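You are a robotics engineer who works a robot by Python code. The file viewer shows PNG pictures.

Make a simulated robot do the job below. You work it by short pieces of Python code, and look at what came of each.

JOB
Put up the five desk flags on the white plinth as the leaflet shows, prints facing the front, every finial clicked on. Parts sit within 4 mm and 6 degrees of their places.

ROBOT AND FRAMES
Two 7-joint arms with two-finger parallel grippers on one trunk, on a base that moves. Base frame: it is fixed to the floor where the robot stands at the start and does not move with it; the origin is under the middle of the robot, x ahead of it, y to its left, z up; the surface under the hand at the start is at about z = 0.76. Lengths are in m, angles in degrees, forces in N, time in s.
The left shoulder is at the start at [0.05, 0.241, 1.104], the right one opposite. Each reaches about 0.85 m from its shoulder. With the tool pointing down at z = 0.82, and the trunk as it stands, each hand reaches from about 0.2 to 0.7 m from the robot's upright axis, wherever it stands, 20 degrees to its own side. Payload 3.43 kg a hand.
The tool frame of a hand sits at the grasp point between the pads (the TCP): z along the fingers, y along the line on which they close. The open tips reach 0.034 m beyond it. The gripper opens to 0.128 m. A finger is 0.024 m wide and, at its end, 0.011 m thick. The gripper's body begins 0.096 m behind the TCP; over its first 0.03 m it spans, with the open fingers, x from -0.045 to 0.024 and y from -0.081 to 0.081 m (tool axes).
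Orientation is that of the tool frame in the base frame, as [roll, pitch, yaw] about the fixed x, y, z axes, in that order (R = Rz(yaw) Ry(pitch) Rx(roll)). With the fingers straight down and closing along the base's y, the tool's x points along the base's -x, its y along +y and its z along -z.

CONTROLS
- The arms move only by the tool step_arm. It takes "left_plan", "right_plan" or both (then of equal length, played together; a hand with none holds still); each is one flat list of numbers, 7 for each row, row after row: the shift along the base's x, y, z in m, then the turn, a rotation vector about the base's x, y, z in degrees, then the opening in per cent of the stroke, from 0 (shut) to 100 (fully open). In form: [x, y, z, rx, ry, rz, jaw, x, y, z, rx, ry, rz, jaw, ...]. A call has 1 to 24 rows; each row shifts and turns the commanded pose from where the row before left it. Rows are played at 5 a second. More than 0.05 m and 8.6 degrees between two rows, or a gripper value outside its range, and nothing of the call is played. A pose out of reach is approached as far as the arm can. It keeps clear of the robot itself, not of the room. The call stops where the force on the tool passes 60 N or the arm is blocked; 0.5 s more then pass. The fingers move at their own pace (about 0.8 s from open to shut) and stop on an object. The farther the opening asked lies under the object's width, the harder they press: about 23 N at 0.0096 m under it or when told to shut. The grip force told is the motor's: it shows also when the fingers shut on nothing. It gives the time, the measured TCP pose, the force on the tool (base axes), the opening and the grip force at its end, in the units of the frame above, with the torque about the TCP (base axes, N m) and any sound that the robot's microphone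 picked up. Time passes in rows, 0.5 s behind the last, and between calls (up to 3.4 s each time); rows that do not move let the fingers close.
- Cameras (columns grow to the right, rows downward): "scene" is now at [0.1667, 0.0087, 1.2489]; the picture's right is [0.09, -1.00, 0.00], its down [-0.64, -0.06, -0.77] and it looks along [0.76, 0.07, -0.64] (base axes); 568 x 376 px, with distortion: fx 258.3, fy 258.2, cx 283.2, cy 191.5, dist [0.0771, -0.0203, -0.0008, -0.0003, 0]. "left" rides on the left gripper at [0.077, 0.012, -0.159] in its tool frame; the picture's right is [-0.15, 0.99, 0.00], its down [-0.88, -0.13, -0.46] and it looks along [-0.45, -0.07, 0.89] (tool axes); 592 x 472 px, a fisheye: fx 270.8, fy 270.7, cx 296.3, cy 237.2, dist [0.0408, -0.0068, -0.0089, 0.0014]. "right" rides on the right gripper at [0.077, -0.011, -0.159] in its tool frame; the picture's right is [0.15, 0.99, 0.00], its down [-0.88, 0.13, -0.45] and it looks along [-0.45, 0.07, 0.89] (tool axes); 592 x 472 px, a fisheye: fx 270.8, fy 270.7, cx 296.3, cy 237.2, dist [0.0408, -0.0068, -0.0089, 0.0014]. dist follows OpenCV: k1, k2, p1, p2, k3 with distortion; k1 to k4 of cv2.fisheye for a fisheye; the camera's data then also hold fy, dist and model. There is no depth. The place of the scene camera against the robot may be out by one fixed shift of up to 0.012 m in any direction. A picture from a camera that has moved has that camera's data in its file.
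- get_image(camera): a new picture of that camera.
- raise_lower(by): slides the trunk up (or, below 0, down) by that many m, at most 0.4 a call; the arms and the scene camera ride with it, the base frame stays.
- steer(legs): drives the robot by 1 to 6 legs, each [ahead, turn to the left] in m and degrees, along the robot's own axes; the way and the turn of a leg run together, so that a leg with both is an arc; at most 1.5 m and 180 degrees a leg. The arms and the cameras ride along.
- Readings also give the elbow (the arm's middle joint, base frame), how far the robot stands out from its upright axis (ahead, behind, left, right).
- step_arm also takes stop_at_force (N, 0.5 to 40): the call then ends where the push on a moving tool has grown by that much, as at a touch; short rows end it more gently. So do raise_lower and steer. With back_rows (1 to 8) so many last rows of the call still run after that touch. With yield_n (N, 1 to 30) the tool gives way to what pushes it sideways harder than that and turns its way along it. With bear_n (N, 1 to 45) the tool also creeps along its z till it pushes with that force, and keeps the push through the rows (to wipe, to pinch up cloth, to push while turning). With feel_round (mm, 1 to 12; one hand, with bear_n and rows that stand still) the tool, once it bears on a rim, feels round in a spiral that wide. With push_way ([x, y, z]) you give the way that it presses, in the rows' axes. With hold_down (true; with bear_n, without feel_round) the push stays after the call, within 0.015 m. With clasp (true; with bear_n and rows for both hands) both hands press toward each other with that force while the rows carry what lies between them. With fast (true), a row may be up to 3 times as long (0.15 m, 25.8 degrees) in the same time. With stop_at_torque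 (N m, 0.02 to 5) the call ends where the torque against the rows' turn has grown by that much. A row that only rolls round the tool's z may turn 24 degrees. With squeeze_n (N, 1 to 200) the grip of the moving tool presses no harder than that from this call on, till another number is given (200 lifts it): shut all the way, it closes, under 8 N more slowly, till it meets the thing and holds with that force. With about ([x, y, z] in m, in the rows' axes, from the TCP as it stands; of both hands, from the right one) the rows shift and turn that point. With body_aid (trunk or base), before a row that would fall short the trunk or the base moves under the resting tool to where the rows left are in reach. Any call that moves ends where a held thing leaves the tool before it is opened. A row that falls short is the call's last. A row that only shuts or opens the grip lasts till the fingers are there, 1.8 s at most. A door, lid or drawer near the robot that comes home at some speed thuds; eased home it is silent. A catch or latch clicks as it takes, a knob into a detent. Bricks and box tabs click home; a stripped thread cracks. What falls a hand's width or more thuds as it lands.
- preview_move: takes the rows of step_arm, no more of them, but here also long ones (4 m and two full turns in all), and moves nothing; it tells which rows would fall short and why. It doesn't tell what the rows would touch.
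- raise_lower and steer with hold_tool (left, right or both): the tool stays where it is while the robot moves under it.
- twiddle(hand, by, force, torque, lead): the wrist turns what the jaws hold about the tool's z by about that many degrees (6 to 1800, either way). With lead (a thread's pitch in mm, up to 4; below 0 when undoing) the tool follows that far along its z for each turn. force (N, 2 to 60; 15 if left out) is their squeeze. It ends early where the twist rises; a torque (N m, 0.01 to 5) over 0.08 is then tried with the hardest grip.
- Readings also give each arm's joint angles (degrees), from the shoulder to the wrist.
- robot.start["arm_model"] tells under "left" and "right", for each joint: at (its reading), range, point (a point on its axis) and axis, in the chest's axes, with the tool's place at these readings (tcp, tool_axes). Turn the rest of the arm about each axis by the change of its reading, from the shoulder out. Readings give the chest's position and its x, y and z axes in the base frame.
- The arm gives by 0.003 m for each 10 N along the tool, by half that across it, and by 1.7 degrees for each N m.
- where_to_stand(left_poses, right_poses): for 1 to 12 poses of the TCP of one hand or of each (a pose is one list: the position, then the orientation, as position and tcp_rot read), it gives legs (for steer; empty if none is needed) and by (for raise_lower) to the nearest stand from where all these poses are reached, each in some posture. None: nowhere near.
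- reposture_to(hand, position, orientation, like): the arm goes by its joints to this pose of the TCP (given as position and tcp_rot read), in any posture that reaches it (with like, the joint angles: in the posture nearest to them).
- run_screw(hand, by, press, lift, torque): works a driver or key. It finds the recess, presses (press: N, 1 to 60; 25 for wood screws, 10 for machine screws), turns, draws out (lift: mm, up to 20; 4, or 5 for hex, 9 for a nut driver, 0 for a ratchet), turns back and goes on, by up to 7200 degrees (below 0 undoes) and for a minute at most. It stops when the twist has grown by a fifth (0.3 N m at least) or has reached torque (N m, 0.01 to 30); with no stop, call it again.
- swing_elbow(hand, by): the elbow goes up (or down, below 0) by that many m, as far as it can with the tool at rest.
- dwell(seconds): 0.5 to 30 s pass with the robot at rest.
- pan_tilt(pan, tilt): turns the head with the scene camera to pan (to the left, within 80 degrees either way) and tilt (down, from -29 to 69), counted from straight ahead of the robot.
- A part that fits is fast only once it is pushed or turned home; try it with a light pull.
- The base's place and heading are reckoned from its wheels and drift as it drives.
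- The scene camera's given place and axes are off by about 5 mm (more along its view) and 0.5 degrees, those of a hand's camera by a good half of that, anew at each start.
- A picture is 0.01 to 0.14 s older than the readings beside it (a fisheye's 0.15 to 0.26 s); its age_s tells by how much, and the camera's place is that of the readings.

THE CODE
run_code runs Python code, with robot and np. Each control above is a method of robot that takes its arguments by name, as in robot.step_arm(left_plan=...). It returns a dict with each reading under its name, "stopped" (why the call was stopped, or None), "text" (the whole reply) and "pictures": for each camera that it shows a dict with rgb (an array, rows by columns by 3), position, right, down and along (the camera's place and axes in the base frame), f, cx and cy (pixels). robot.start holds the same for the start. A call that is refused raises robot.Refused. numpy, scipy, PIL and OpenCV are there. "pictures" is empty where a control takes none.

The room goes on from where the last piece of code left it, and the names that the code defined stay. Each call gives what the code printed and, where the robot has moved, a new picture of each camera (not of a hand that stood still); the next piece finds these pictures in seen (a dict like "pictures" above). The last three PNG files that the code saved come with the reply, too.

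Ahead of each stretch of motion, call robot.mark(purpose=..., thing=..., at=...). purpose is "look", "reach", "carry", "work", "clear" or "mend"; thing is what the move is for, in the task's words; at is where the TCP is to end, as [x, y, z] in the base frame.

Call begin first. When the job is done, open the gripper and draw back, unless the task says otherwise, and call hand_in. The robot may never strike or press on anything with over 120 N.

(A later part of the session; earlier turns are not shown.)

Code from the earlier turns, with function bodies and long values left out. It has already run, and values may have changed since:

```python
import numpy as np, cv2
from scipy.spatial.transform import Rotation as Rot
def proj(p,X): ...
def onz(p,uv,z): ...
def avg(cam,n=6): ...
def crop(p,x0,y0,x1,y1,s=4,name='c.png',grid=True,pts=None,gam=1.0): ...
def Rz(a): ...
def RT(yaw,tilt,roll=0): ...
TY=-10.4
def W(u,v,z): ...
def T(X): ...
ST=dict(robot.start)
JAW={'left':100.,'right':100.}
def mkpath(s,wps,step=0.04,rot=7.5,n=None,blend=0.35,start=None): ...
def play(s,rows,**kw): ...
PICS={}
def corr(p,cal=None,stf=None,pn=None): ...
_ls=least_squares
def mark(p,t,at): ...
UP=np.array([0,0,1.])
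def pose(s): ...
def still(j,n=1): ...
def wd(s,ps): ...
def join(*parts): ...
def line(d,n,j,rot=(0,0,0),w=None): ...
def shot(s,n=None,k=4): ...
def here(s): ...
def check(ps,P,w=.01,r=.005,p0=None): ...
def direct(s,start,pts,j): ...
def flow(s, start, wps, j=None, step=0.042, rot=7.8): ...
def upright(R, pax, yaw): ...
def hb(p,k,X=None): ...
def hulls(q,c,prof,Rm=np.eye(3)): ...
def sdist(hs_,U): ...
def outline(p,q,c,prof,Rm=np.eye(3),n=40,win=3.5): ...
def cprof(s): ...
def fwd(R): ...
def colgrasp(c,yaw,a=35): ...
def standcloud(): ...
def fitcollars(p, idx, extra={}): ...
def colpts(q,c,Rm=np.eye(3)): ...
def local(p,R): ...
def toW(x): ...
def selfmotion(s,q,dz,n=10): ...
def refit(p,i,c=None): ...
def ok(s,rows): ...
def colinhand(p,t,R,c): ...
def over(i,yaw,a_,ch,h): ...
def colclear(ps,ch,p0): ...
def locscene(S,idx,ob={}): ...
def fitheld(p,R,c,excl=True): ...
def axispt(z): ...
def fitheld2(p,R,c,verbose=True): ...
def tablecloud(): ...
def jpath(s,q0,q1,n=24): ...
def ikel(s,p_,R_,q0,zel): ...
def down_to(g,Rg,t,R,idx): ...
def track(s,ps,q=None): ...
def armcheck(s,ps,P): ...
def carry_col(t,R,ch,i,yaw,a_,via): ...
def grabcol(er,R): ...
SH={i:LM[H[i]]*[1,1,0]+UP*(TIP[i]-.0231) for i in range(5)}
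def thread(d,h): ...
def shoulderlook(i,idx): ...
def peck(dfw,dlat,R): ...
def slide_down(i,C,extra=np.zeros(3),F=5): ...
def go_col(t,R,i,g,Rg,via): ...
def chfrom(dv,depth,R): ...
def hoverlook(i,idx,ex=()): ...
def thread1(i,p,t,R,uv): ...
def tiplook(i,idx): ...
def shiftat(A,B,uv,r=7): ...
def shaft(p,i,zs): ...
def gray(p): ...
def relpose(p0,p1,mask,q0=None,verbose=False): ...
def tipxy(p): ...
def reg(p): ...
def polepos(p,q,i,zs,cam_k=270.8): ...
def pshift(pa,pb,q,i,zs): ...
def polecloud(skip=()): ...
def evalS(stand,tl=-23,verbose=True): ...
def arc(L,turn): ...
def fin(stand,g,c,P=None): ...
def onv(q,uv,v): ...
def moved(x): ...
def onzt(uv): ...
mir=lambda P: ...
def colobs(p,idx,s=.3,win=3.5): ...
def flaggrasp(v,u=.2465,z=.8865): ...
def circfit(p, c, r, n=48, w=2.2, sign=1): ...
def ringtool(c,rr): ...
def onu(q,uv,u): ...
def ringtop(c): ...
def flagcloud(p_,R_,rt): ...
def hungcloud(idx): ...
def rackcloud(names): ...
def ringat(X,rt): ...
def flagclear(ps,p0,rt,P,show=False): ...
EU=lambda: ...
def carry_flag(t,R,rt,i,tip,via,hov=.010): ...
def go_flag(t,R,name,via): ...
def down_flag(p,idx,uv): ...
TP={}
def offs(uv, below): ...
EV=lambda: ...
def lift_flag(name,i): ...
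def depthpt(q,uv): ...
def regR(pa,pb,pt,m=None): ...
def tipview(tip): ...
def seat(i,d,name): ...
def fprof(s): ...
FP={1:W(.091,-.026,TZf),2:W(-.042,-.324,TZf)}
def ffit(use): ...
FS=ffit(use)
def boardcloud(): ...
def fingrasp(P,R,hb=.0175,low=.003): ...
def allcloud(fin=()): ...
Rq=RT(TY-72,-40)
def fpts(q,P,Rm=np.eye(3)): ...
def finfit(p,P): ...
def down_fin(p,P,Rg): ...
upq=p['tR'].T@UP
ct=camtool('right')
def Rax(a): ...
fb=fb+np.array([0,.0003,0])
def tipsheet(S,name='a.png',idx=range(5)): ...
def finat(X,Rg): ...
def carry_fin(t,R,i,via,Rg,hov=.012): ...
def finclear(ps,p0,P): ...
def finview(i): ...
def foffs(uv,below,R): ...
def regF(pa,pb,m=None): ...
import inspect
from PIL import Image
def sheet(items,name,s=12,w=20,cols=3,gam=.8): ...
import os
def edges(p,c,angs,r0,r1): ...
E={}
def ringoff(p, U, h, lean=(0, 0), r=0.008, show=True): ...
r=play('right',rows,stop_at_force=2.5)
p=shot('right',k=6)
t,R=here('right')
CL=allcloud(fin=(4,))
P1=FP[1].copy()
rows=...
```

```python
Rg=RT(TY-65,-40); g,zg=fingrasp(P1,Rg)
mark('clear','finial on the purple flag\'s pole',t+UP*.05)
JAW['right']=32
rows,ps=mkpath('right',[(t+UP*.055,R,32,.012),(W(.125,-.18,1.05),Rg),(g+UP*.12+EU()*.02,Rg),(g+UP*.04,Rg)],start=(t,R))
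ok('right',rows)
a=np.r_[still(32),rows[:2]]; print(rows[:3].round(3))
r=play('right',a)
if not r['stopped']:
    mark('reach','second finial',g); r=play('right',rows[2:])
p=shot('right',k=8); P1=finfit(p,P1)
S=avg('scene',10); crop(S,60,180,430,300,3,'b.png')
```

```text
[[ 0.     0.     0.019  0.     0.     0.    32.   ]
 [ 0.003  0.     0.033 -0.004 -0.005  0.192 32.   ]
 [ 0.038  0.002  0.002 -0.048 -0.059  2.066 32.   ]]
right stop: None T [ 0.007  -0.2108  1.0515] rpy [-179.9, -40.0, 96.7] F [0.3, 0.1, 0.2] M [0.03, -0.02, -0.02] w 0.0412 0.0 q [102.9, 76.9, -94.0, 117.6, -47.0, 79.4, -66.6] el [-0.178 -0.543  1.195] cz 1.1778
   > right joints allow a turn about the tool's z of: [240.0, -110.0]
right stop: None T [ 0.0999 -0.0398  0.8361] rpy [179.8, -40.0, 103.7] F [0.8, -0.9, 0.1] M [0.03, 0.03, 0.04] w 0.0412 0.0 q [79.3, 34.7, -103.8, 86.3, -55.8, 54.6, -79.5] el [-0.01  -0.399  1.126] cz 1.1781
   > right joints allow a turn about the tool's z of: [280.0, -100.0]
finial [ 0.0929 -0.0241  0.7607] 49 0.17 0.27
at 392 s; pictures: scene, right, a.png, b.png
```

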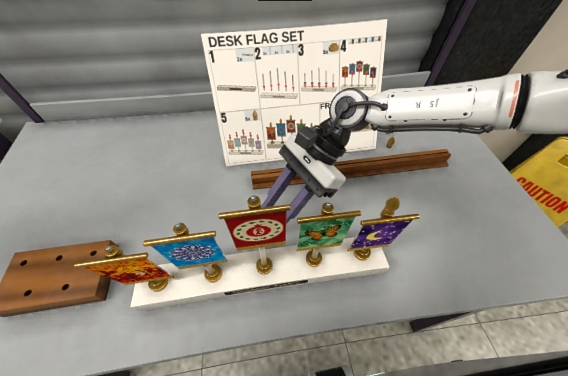

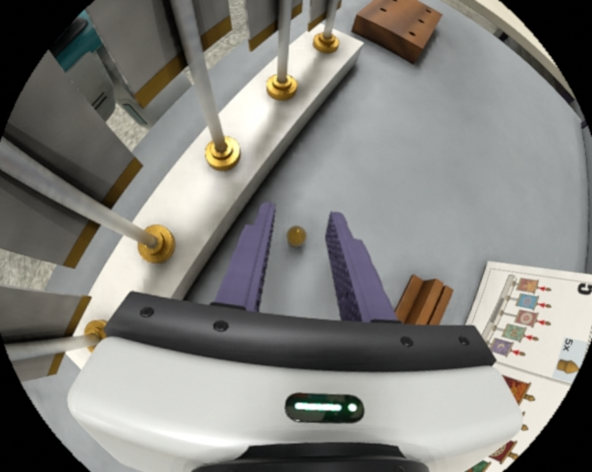

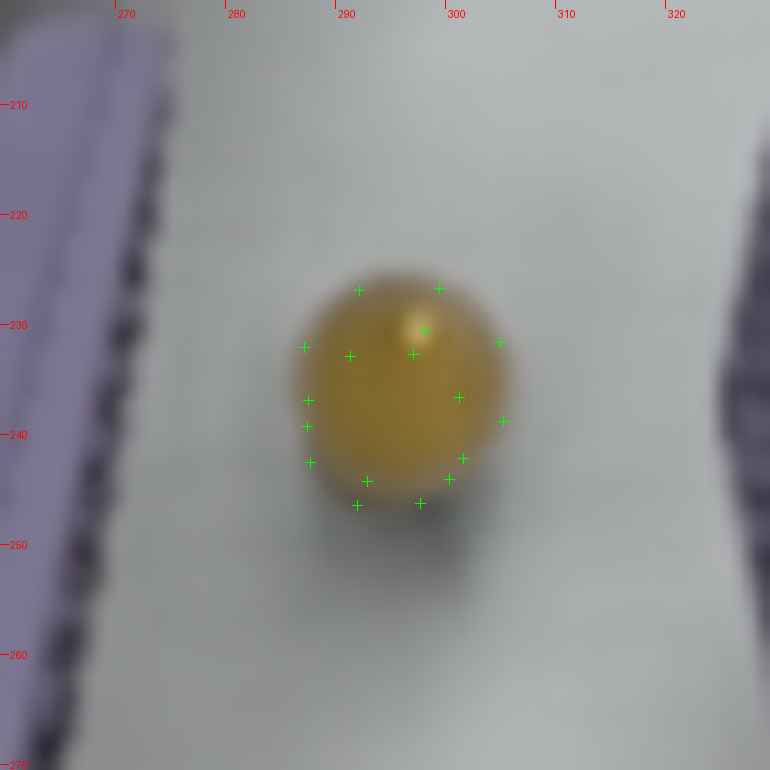

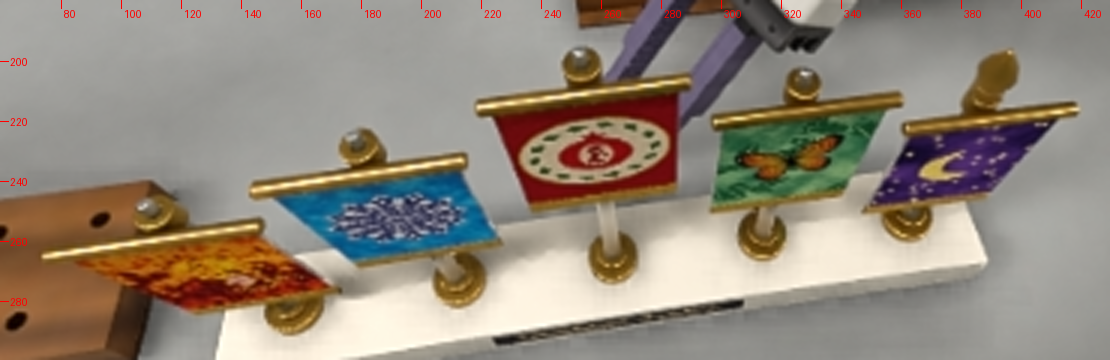

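```python
p,P1=down_fin(p,P1,Rg)
```

```text
[-0.      0.0012 -0.0383]
right stop: None T [ 0.1001 -0.0404  0.7975] rpy [179.8, -40.0, 103.7] F [0.3, -0.7, 0.3] M [-0.02, 0.0, -0.01] w 0.0412 0.1 q [74.6, 32.7, -103.9, 82.2, -56.7, 52.7, -82.9] el [-0.01  -0.39   1.102] cz 1.1781
   > right joints allow a turn about the tool's z of: [290.0, -90.0]
finial [ 0.0948 -0.0244  0.7607] 49 0.17 0.22
bulb in tool [-1.2  1.  25.2] want z 0.02514078987880932
at 394 s; pictures: scene, right, a.png
```

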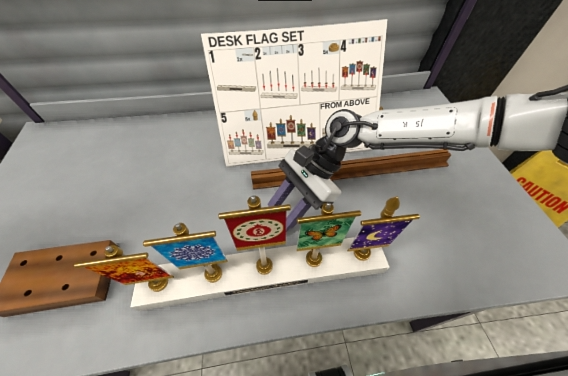

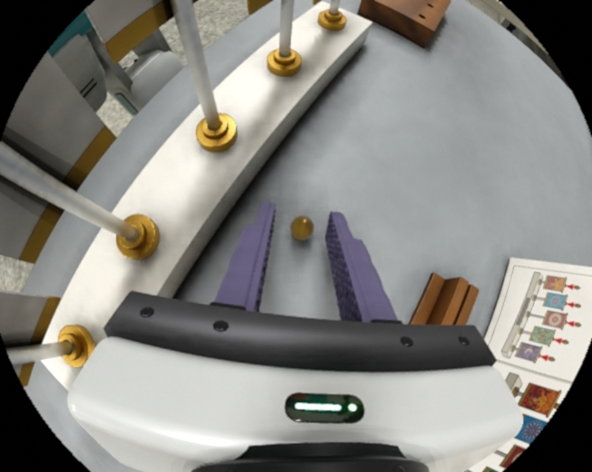

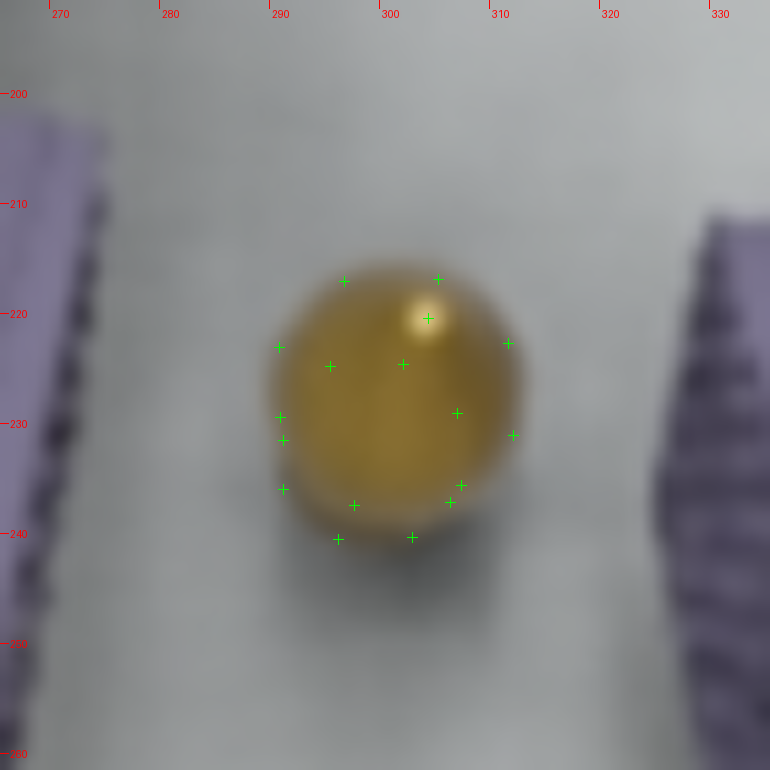

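```python
FB0=(fb.copy(),upq.copy())
fb=p['tR'].T@(P1-p['tp']); fb[1]=.0003; upq=p['tR'].T@UP
t,R=here('right'); mark('carry','second finial to the orange flag\'s pole',finat(TP[0]+UP*.012,Rq))
rows=np.r_[still(0),line(UP*.04,2,0,w=[1,2])]; ok('right',rows); r=play('right',rows)
p=shot('right',k=12)
def finhand(p,show=True):
    c0=proj(ct,fb)[0] if proj(ct,fb).ndim>1 else proj(ct,fb); c1=np.ravel(proj(ct,fb+upq*.0175))
    e=np.r_[edges(p,c0,np.arange(45,131,7),6,12),edges(p,c1,np.arange(235,320,7),8,14)]
    print('edge res',sdist(hulls(ct,fb,fprof(FS),Rax(upq)),e[:,:2]).round(2))
    a=np.asarray(p['rgb'],float).sum(2); c2=np.ravel(proj(ct,fb+upq*.0354)); x,y=int(round(c2[0])),int(round(c2[1])); w=a[y-4:y+5,x-4:x+5]; w=np.clip(w-(w.max()+np.median(w))/2,0,None); yy,xx=np.mgrid[-4:5,-4:5]; hl=np.array([x+(w*xx).sum()/w.sum(),y+(w*yy).sum()/w.sum()]); print('tip highlight',hl.round(2),'model',c2.round(2))
    crop(p,280,208,322,250,16,'a.png',pts=np.r_[e[:,:2],[c0,c2]],gam=.8); return e,hl
e,hl=finhand(p); print(fb,upq)
```

```text
right stop: None T [ 0.1012 -0.0389  0.8385] rpy [179.8, -40.0, 103.7] F [-0.2, 1.0, -0.3] M [0.01, 0.04, -0.03] w 0.0169 23.1 q [78.9, 34.8, -102.8, 86.5, -56.6, 55.1, -78.8] el [-0.009 -0.399  1.121] cz 1.1781
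   > right joints allow a turn about the tool's z of: [280.0, -100.0]
edge res [-0.8  -0.91 -0.85 -0.93 -0.72 -0.66 -0.76 -0.62 -0.5  -0.42 -0.29 -0.32 -0.22  1.18  1.41  1.52  1.4   1.33  1.19  1.08  1.1   0.85  0.85  1.02  0.93  0.78]
tip highlight [304.09 218.59] model [303.46 220.34]
[-0.0125  0.0003  0.0386] [ 0.644   0.0036 -0.7651]
at 395 s; pictures: scene, right, a.png
```

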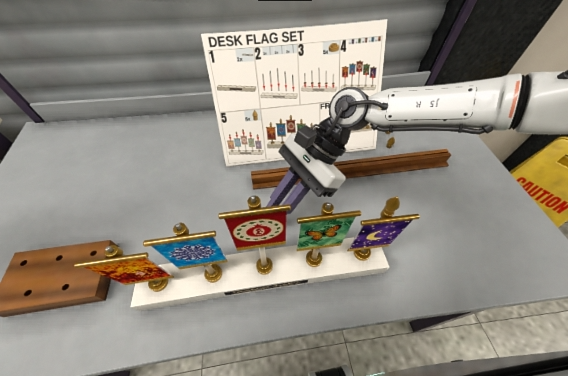

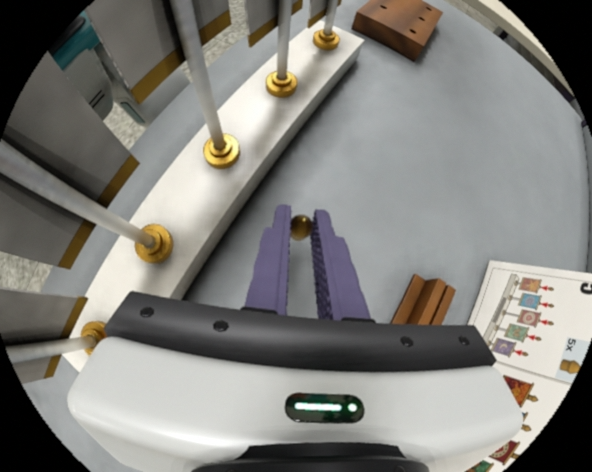

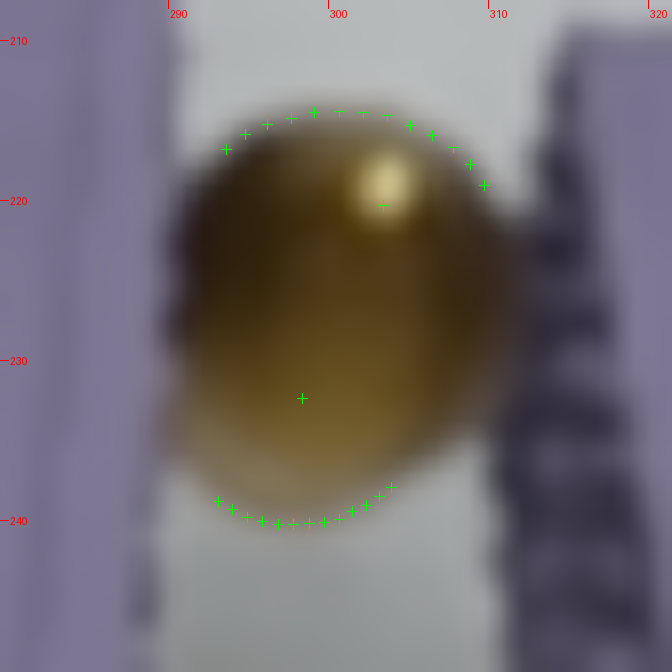

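```python
def finrefit(e,hl,fb,upq):
    B=Rax(upq); bulb=fb+upq*.0175
    def mk(x):
        u=upq+B[:,0]*x[2]+B[:,1]*x[3]; u/=np.linalg.norm(u); c=bulb+(B[:,0]*x[0]+B[:,1]*x[1])*.001; return c-u*.0175,u
    def res(x):
        f,u=mk(x); return np.r_[(sdist(hulls(ct,f,fprof(FS),Rax(u)),e[:,:2])-.3)/.15,(np.ravel(proj(ct,f+u*.0354))-hl-[0,.2])/.25,x[2:]/.03,((f+u*.0175)[1]-.0003)/.0002]
    s=_ls(res,np.zeros(4),x_scale=[1,1,.02,.02],loss='soft_l1'); f,u=mk(s.x); print('foot shift mm',((f-fb)*1000).round(2),'tilt deg',np.degrees(np.arccos(u@upq)).round(2),'rms',s.fun.std().round(2),'foot px',np.ravel(proj(ct,f)).round(2)); return f,u
finrefit(E['R168'],np.array([303.3,218.5]),*FB0)
fb,upq=finrefit(e,np.array([303.5,219.0]),fb,upq); print(fb,upq,Rq@upq)
for i in range(4): print(i,T(TP[i]),T(SH[i]))
t,R=here('right')
for yaw in(-72,-65,-80,-90):
    Rp=RT(TY+yaw,-40)
    rows,ps=carry_fin(t,R,0,[(W(.11,-.02,.93),R),(W(.10,.13,1.06),Rp)],Rp,hov=.03)
    print(yaw,end=' '); check(ps,CL,w=.009,p0=(t,R)); armcheck('right',ps,CL); print(wd('right',ps).max(),wd('right',ps).min()); finclear(ps,(t,R),CL)
    e_=finat(TP[0]-UP*.012,Rp); check([(e_,Rp)],np.concatenate([polecloud(),hungcloud(range(1,5))]),w=.021,p0=(e_+UP*.01,Rp)); print(wd('right',[(e_,Rp)]))
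```

```text
foot shift mm [-0.03 -0.53 -0.03] tilt deg 0.91 rms 0.82 foot px [297.9  231.03]
foot shift mm [ 0.57 -0.6   0.47] tilt deg 0.94 rms 0.74 foot px [297.78 231.45]
[-0.0119 -0.0003  0.039 ] [ 0.6431  0.0201 -0.7655] [0.0198 0.0029 0.9998]
0 [-0.0055  0.1971  0.9705] [-0.      0.1964  0.9469]
1 [-0.0053  0.0984  1.0045] [0.     0.0982 0.9809]
2 [-0.0007 -0.0007  1.0395] [0.     0.     1.0159]
3 [-0.0029 -0.0996  1.0045] [ 0.     -0.0982  0.9809]
-72 hand clear 0.046 at 0.0, finger clear 0.030 at 10.8, rows 12
arm clear 0.090 at 0.0 end q [ 107.    7. -100.   98.  -57.   43.  -28.] elbow [ 0.024 -0.258  1.265]
0.477 0.432
finial clear [86, 89, 91, 96, 90, 89, 80, 60, 45, 27, 19, 19]
hand clear 0.032 at 0.8, finger clear 0.004 at 0.0, rows 1
[0.43]
-65 hand clear 0.046 at 0.0, finger clear 0.030 at 10.8, rows 12
arm clear 0.090 at 0.0 end q [104.   6. -98.  92. -53.  50. -38.] elbow [ 0.028 -0.252  1.249]
0.493 0.451
finial clear [86, 89, 91, 96, 89, 88, 79, 59, 45, 27, 19, 19]
hand clear 0.026 at 0.8, finger clear 0.004 at 0.0, rows 1
[0.449]
-80 hand clear 0.046 at 0.0, finger clear 0.030 at 10.8, rows 12
arm clear 0.090 at 0.0 end q [ 112.    8. -104.  103.  -62.   36.  -13.] elbow [ 0.015 -0.26   1.29 ]
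0.465 0.412
finial clear [86, 89, 92, 97, 91, 90, 81, 60, 45, 27, 19, 19]
hand clear 0.035 at 0.8, finger clear 0.004 at 0.0, rows 1
[0.41]
-90 hand clear 0.045 at 5.2, finger clear 0.030 at 10.8, rows 12
arm clear 0.090 at 0.0 end q [ 121.    5. -110.  108.  -70.   27.    8.] elbow [-0.003 -0.25   1.33 ]
0.464 0.389
finial clear [86, 89, 92, 98, 93, 92, 82, 61, 45, 27, 19, 19]
hand clear 0.034 at 0.8, finger clear 0.005 at 0.0, rows 1
[0.387]
at 395 s; pictures: none, as the robot has not moved
```

```python
Rp=RT(TY-72,-40); fw=Rp[:,2]*[1,1,0]; fw/=np.linalg.norm(fw)
def carry_fin2(t,R,i,via,Rp):
    fw=Rp[:,2]*[1,1,0]; fw/=np.linalg.norm(fw); end=finat(TP[i]+UP*.02+fw*.008,Rp)
    b=flow('right',(t,R),via+[(end+UP*.025,Rp)],0,step=.045)
    c=direct('right',b[1][-1],[(end+UP*.008,Rp),(end,Rp),(end,Rp)],0)
    return join(b,c)
rows,ps=carry_fin2(t,R,0,[(W(.11,-.02,.92),R),(W(.09,.15,1.06),Rp)],Rp)
check(ps,CL,w=.009,p0=(t,R)); finclear(ps,(t,R),CL); ok('right',rows)
print('left hand distance',min(np.linalg.norm(p_-np.array(ST['left_position'])) for p_,_ in ps))
r=play('right',rows)
p=shot('right',k=12); q=corr(p); c=np.ravel(proj(q,TP[0])); print(p['name'],c)
crop(p,276,208,322,266,16,'a.png',pts=[c],gam=.8)
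Image.fromarray(p['rgb'].astype(np.uint8)).resize((1184,944),Image.LANCZOS).save('c.png')
```

```text
hand clear 0.046 at 0.0, finger clear 0.020 at 10.8, rows 12
finial clear [86, 89, 91, 93, 84, 84, 79, 50, 32, 18, 10, 10]
left hand distance 0.2638858809332001
right stop: None T [-0.003   0.192   1.0288] rpy [-179.8, -39.9, 96.8] F [-0.8, 0.2, 0.2] M [0.01, 0.0, -0.01] w 0.0169 22.9 q [106.7, 5.3, -101.6, 96.3, -56.1, 41.7, -28.2] el [ 0.023 -0.249  1.265] cz 1.1787
   > right joints allow a turn about the tool's z of: [250.0, -150.0]
R186 [295.2327 247.1532]
at 398 s; pictures: scene, right, a.png, c.png
```

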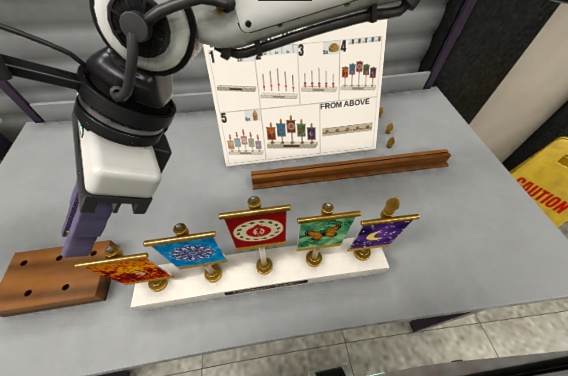

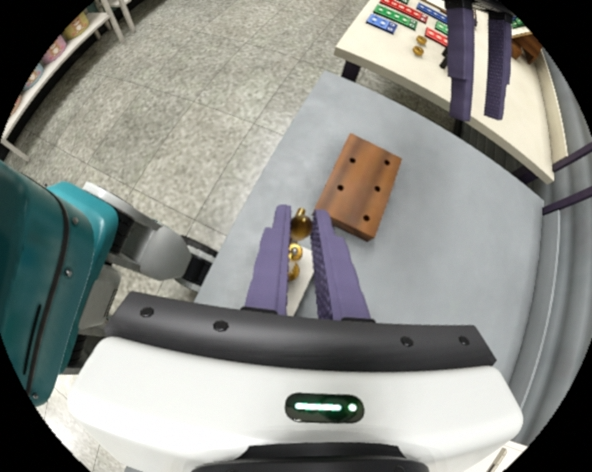

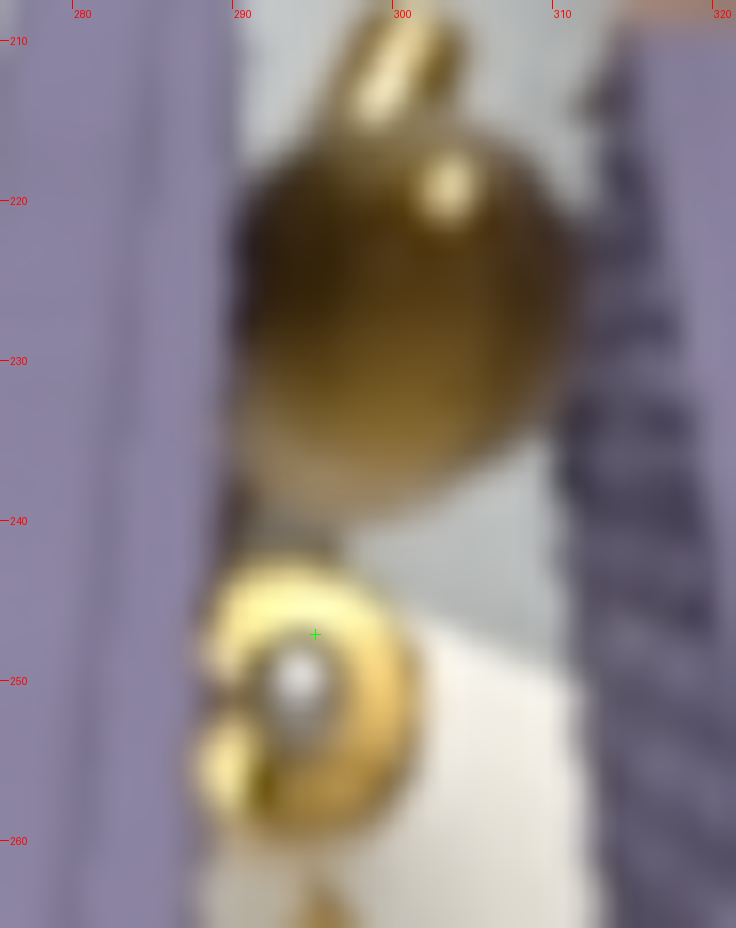

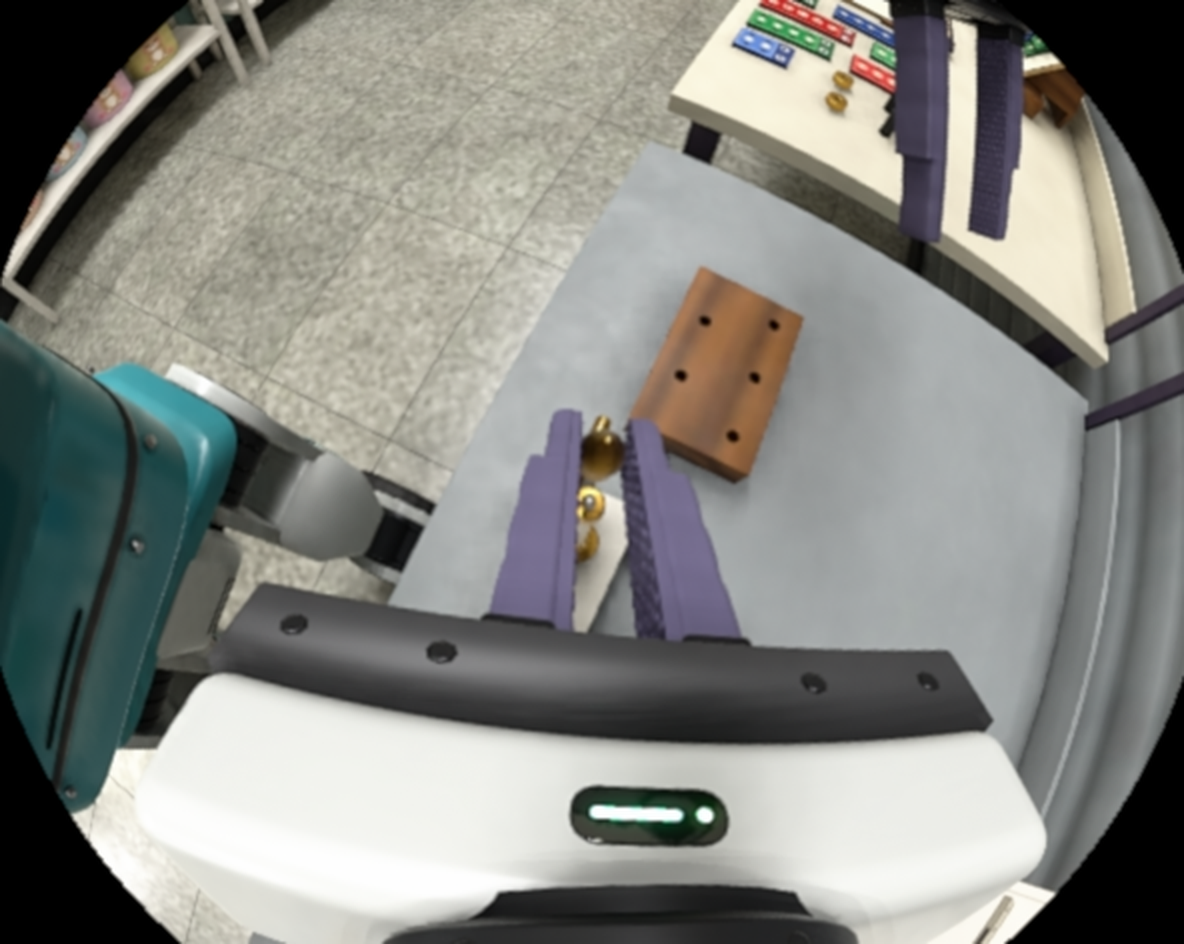

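```python
def hilite(p,c,w=3):
    a=np.asarray(p['rgb'],float)[...,2]; x,y=int(round(c[0])),int(round(c[1])); v=a[y-w:y+w+1,x-w:x+w+1]; yy,xx=np.mgrid[-w:w+1,-w:w+1]; v=np.clip(v-(v.max()*.7),0,None)*(xx**2+yy**2<=w*w+1); return np.array([x+(v*xx).sum()/v.sum(),y+(v*yy).sum()/v.sum()])
def polymask(polys):
    m=np.zeros((472,592),np.uint8)
    for q_ in polys: cv2.fillPoly(m,[np.array(q_,np.int32)],255)
    return m
def axes(q): return np.array([q['right'],q['down'],q['along']]).T
def pinrel(p):
    p0,X,m=PIN; q=dict(corr(p0))
    if p is not p0:
        x,U0=relpose(p0,p,m,corr(p0),verbose=True); q['position']=q['position']+x[:3]; Q=Rot.from_rotvec(x[3:]).as_matrix()
        for kk in('right','down','along'): q[kk]=Q@q[kk]
    Rt=axes(q)@axes(ct).T; foot=q['position']+Rt@(fb-ct['position']); d=X-foot
    print(p['name'],'pin - foot (u,v,z) mm',(d@Rz(TY)*1000).round(2),'pin px',np.ravel(proj(q,X)).round(1)); return d
uv=hilite(p,(294.2,249.9)); print(uv)
m0=polymask([[(140,15),(320,15),(325,60),(440,115),(520,195),(505,300),(375,300),(355,230),(330,200),(270,195),(240,235),(150,195),(40,150),(60,100)]])
PIN=(p,np.ravel(onz(q,uv,TP[0][2])),m0); print(T(PIN[1]))
d=pinrel(p)
mv=d+UP*.004; rows=np.r_[line(mv*[1,1,0]+UP*-.006,2,0),line(UP*(mv[2]+.006),2,0,w=[2,1]),still(0)]
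ok('right',rows); r=play('right',rows)
p=finview(0); d=pinrel(p)
```

```text
[294.3424 249.7226]
[-0.0052  0.1946  0.9705]
R186 pin - foot (u,v,z) mm [  3.75 -11.17 -19.98] pin px [294.3 249.7]
right stop: None T [-0.0004  0.1799  1.0119] rpy [-179.8, -39.9, 96.8] F [0.3, -1.0, -0.6] M [-0.01, -0.02, 0.01] w 0.0169 23.0 q [105.1, 7.4, -103.1, 98.1, -57.6, 40.5, -29.2] el [ 0.028 -0.257  1.253] cz 1.1787
   > right joints allow a turn about the tool's z of: [260.0, -150.0]
foot [-0.0057  0.1944  0.9745] tip [-0.0055  0.1971  0.9705] h 0.004 expected tip, ring px [[297.2, 232.6], [295.8, 235.5]] by pose [299.  229.5]
400 0.018 0
R187 pin - foot (u,v,z) mm [-0.85  1.56 -5.34] pin px [297.1 230.9]
at 399 s; pictures: scene, right, a.png, b.png
```

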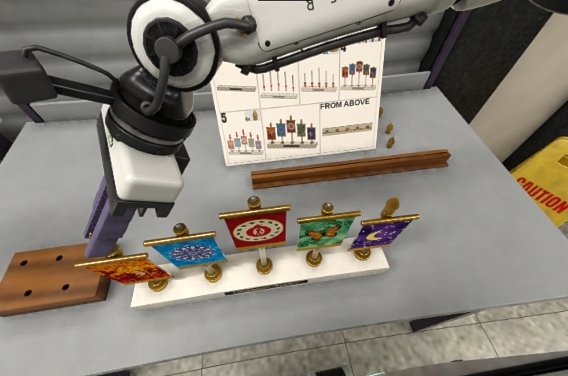

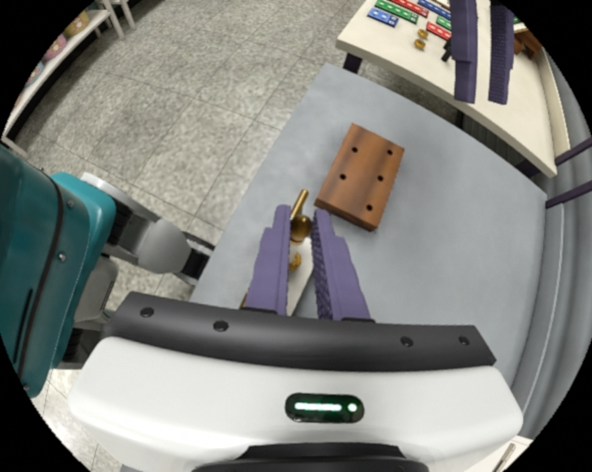

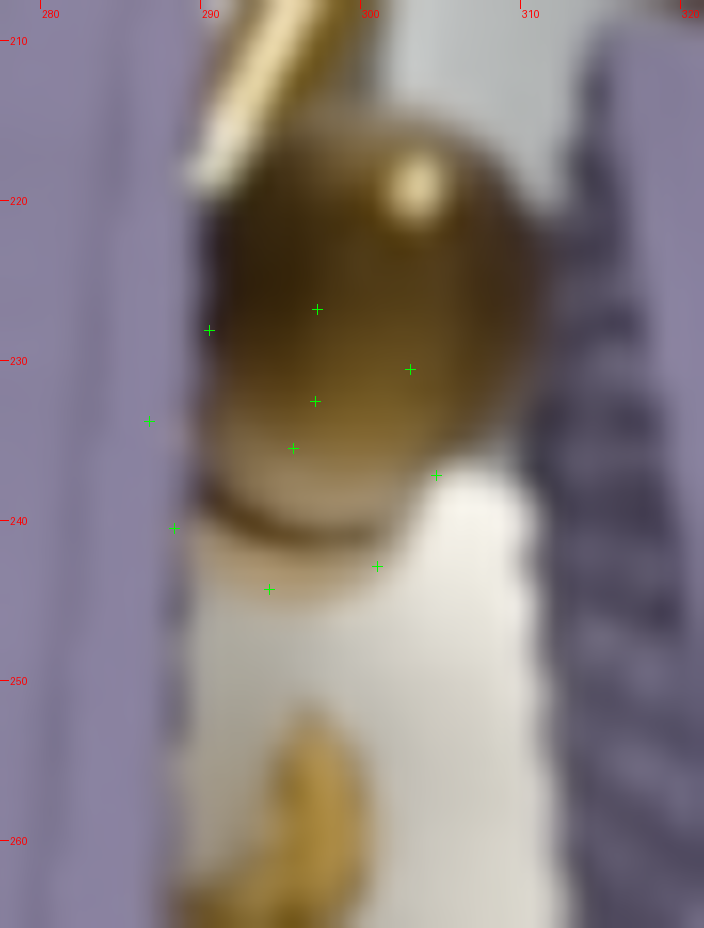

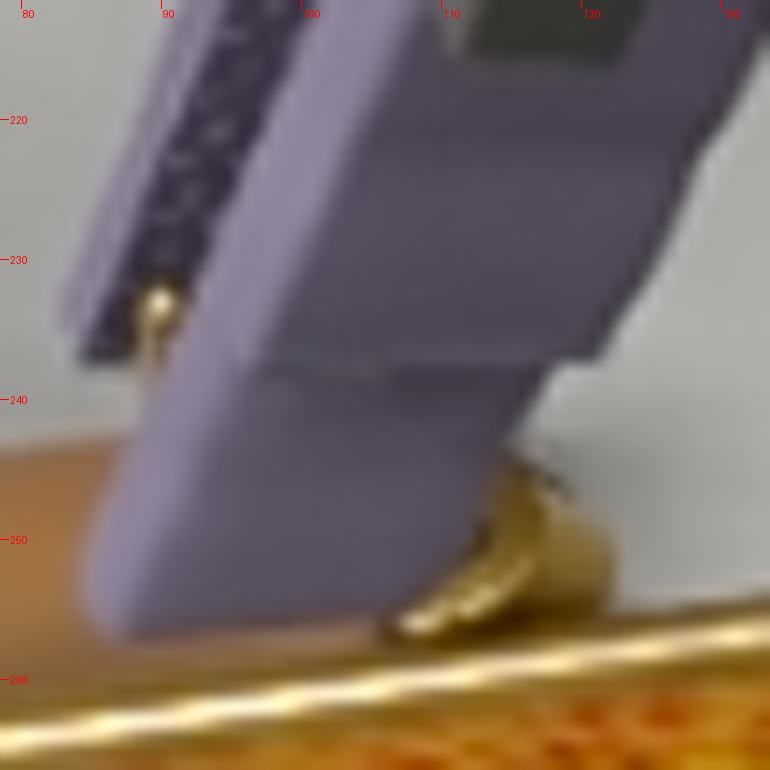

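```python
e=edges(p,(296,236),np.arange(10,131,7),4,13); ringoff(p,e[:,:2],.0053,(-.03,0))
crop(p,278,215,322,255,16,'a.png',pts=e[:,:2],gam=.8)
print(T(pose('right')[0]),T(np.array(ST['right_position'])))
```

```text
R187 pin - foot (u,v) mm [-1.11  2.1 ] [0.1, 0.1, -0.0, -0.1, -0.2, -0.5, -1.3, 0.1, 0.2, 0.1, 0.2, -3.2, -3.4, -3.4, -3.5, -3.4, -3.4, -3.3]
[-0.0002  0.179   1.0123] [-0.0004  0.1799  1.0119]
at 399 s; pictures: a.png
```

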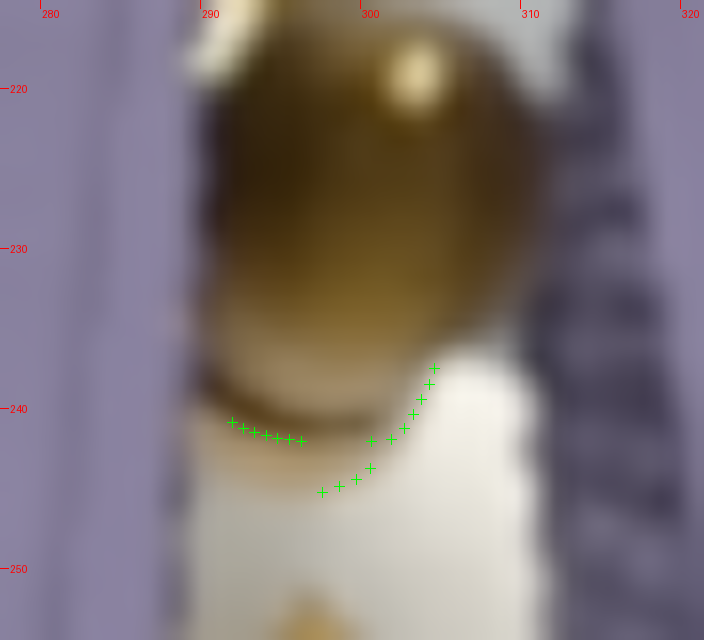

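```python
def lowerfin(d,i,depth=.008):
    h=-d[2]; n=int(round((h+depth)/.001))
    rows=np.r_[line(d*[1,1,0],1,0),line(-UP*(h+depth),n,0)]
    ok('right',rows); r=play('right',rows,stop_at_force=4); print(r.get('heard'))
    p=finview(i); return p,pinrel(p)
p,d=lowerfin(-EU()*.0009+EV()*.0017-UP*.0053,0)
```

```text
right stop: None T [0.0002 0.1812 0.999 ] rpy [-179.9, -40.0, 96.9] F [0.3, 0.3, 1.4] M [0.04, -0.03, 0.03] w 0.0169 23.0 q [103.8, 6.7, -104.1, 97.7, -58.6, 39.3, -29.4] el [ 0.03  -0.254  1.249] cz 1.1787
   > right joints allow a turn about the tool's z of: [250.0, -150.0]
None
foot [-0.0052  0.1963  0.9622] tip [-0.0055  0.1971  0.9705] h -0.0083 expected tip, ring px [[299.0, 229.0], [297.4, 232.2]] by pose [298.7 228.3]
400 0.02 0
R188 pin - foot (u,v,z) mm [-0.6  -0.86  9.73] pin px [297.7 229.1]
at 402 s; pictures: scene, right, a.png, b.png
```

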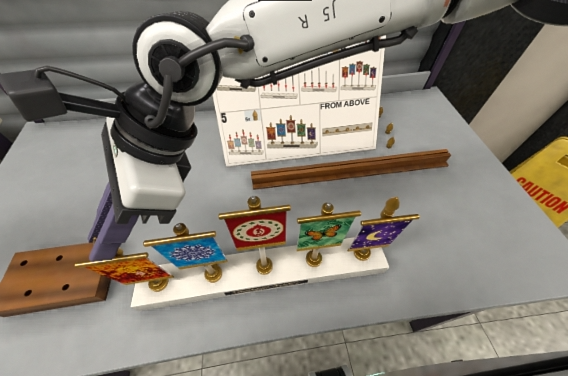

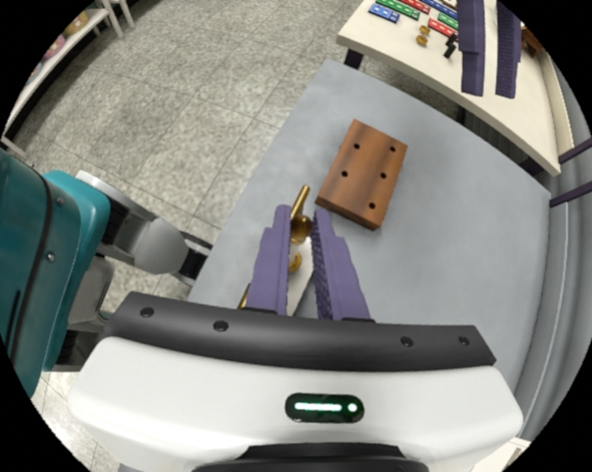

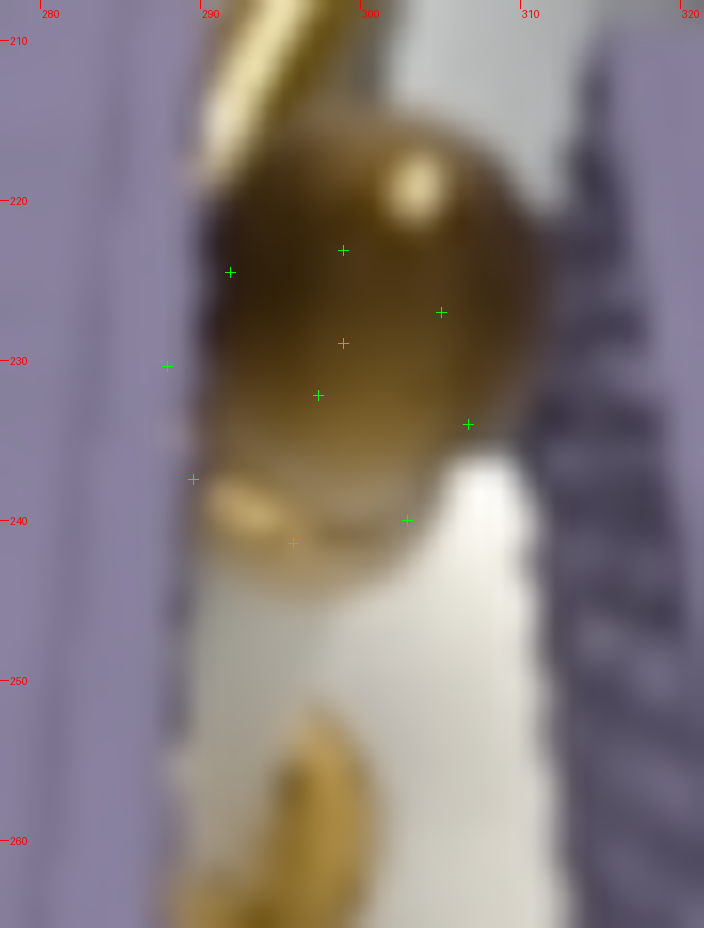

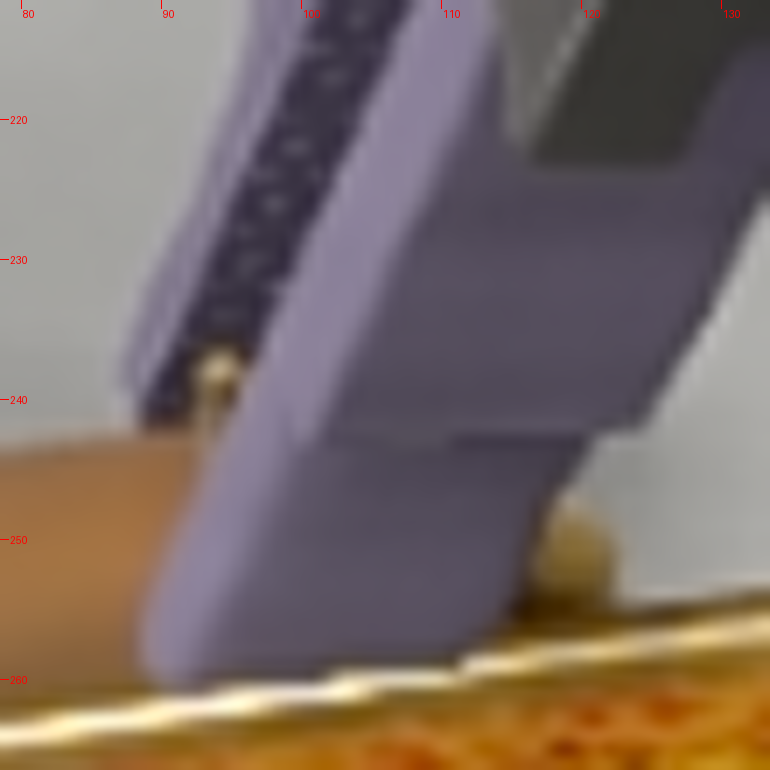

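```python
t,R=here('right')
mark('work','press the finial home on the orange flag\'s pole',t+EU()*.0045-UP*.002)
rows=np.r_[line(EU()*.0045-UP*.001,2,0),line(-UP*.009,5,0)]
ok('right',rows); r=play('right',rows,stop_at_force=20); print(r.get('heard'))
p=finview(0); d=pinrel(p)
```

```text
right stop: None T [0.0051 0.1814 0.9975] rpy [179.6, -40.7, 96.9] F [-0.2, -0.1, 14.9] M [0.28, 0.02, 0.02] w 0.0169 23.1 q [102.9, 7.1, -104.0, 97.1, -58.9, 38.9, -30.3] el [ 0.028 -0.257  1.24 ] cz 1.1801
   > right joints allow a turn about the tool's z of: [240.0, -150.0]
   > heard: snap
snap
foot [0.0001 0.1967 0.9604] tip [-0.0055  0.1971  0.9705] h -0.0101 expected tip, ring px [[299.2, 228.4], [297.7, 231.7]] by pose [292.7 224.6]
400 0.028 0
R189 pin - foot (u,v,z) mm [-5.87 -1.41 11.29] pin px [291.6 226.2]
at 404 s; pictures: scene, right, a.png, b.png
```

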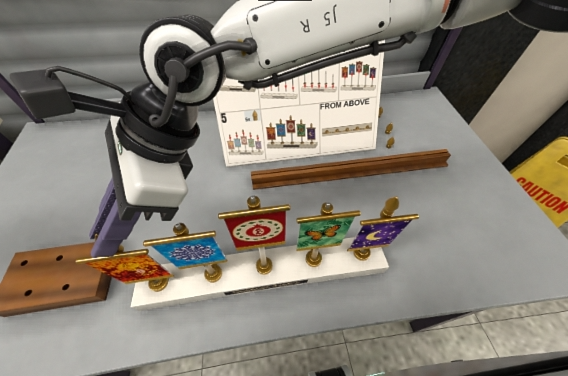

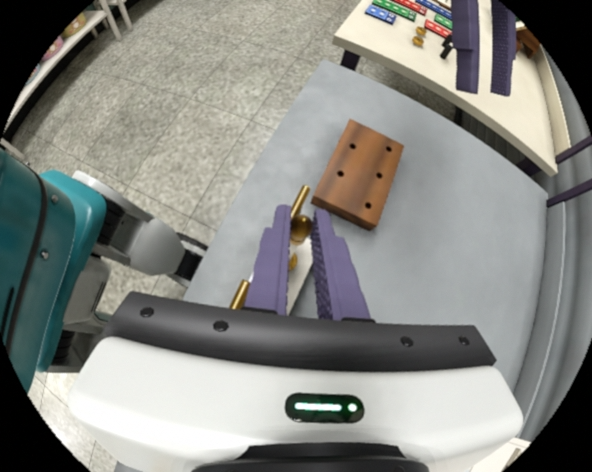

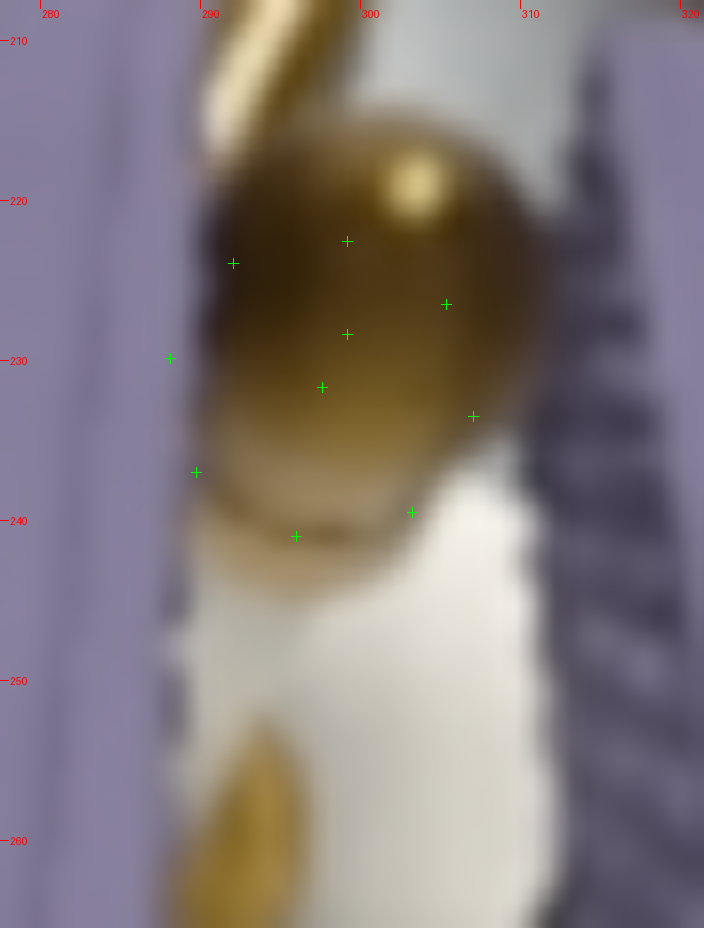

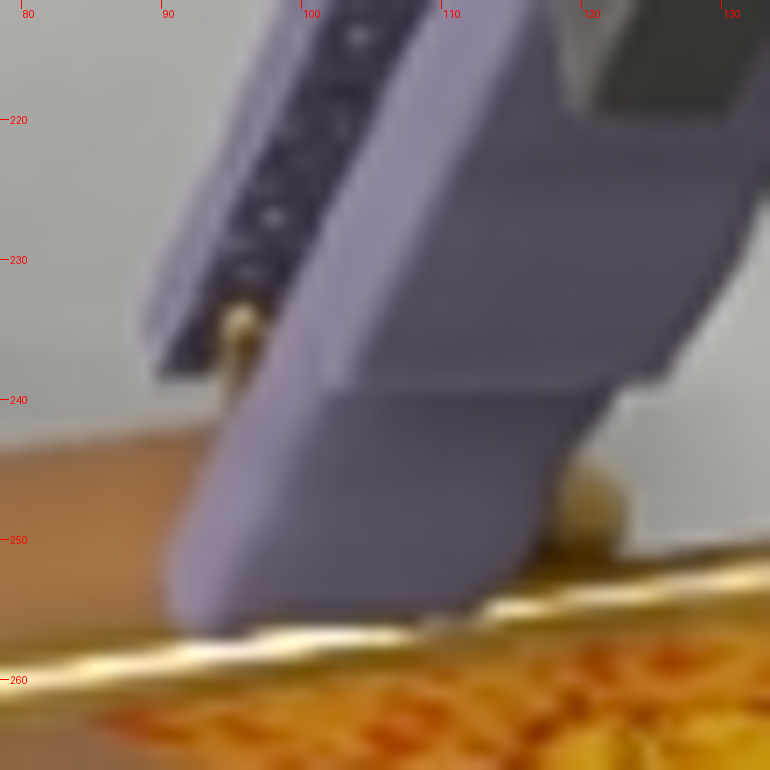

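```python
def pullcheck(i,name):
    t,R=here('right'); F=ST['right_ft_force'][2]; up_=F*.00045+.0035
    mark('work','light pull on the finial of the %s flag'%name,t+UP*.003)
    rows=np.r_[line(UP*up_,2,0,w=[3,2]),still(0,2)]; ok('right',rows); r=play('right',rows)
    p=finview(i); Image.open('b.png').save('c.png'); Image.open('a.png').save('d.png'); pinrel(p)
    rows=line(-UP*.0065,4,0); ok('right',rows); r=play('right',rows,stop_at_force=2.5)
    p2=finview(i); pinrel(p2)
    ims=[Image.open(n) for n in('c.png','b.png')]; S=Image.new('RGB',(1540,770)); S.paste(ims[0],(0,0)); S.paste(ims[1],(770,0)); S.save('b.png')
    ims=[Image.open(n) for n in('d.png','a.png')]; S=Image.new('RGB',(1408,928)); S.paste(ims[0],(0,0)); S.paste(ims[1],(704,0)); S.save('a.png'); os.remove('c.png'); os.remove('d.png')
pullcheck(0,'orange')
```

```text
right stop: None T [0.005  0.1809 0.9988] rpy [180.0, -39.5, 96.9] F [1.6, 1.0, -0.8] M [-0.01, -0.17, 0.02] w 0.0169 22.7 q [103.7, 6.5, -104.0, 96.8, -58.7, 40.0, -29.6] el [ 0.03  -0.253  1.247] cz 1.1779
   > right joints allow a turn about the tool's z of: [250.0, -150.0]
foot [-0.0005  0.1957  0.9613] tip [-0.0055  0.1971  0.9705] h -0.0092 expected tip, ring px [[299.1, 228.7], [297.5, 232.0]] by pose [294.1 224.9]
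398 0.021 0
R190 pin - foot (u,v,z) mm [-5.24 -1.03 11.13] pin px [292.5 226.4]
right stop: stopped in row 4 (right hand): the force on the tool changed by as much as was asked; the commanded pose now lies on the row's line, as far along as the tool got T [0.0063 0.1824 0.9977] rpy [-179.6, -39.9, 96.5] F [0.5, 0.0, 0.6] M [0.0, -0.07, -0.05] w 0.0169 23.0 q [103.1, 6.6, -103.7, 96.4, -58.5, 40.2, -30.1] el [ 0.028 -0.254  1.245] cz 1.178
   > right joints allow a turn about the tool's z of: [250.0, -150.0]
   > stopped in row 4 (right hand): the force on the tool changed by as much as was asked; the commanded pose now lies on the row's line, as far along as the tool got
foot [0.0004 0.1974 0.9607] tip [-0.0055  0.1971  0.9705] h -0.0098 expected tip, ring px [[299.2, 228.5], [297.6, 231.8]] by pose [292.5 226.2]
400 0.022 0
R191 pin - foot (u,v,z) mm [-5.99 -1.42 11.02] pin px [291.3 226.4]
at 406 s; pictures: scene, b.png, a.png
```

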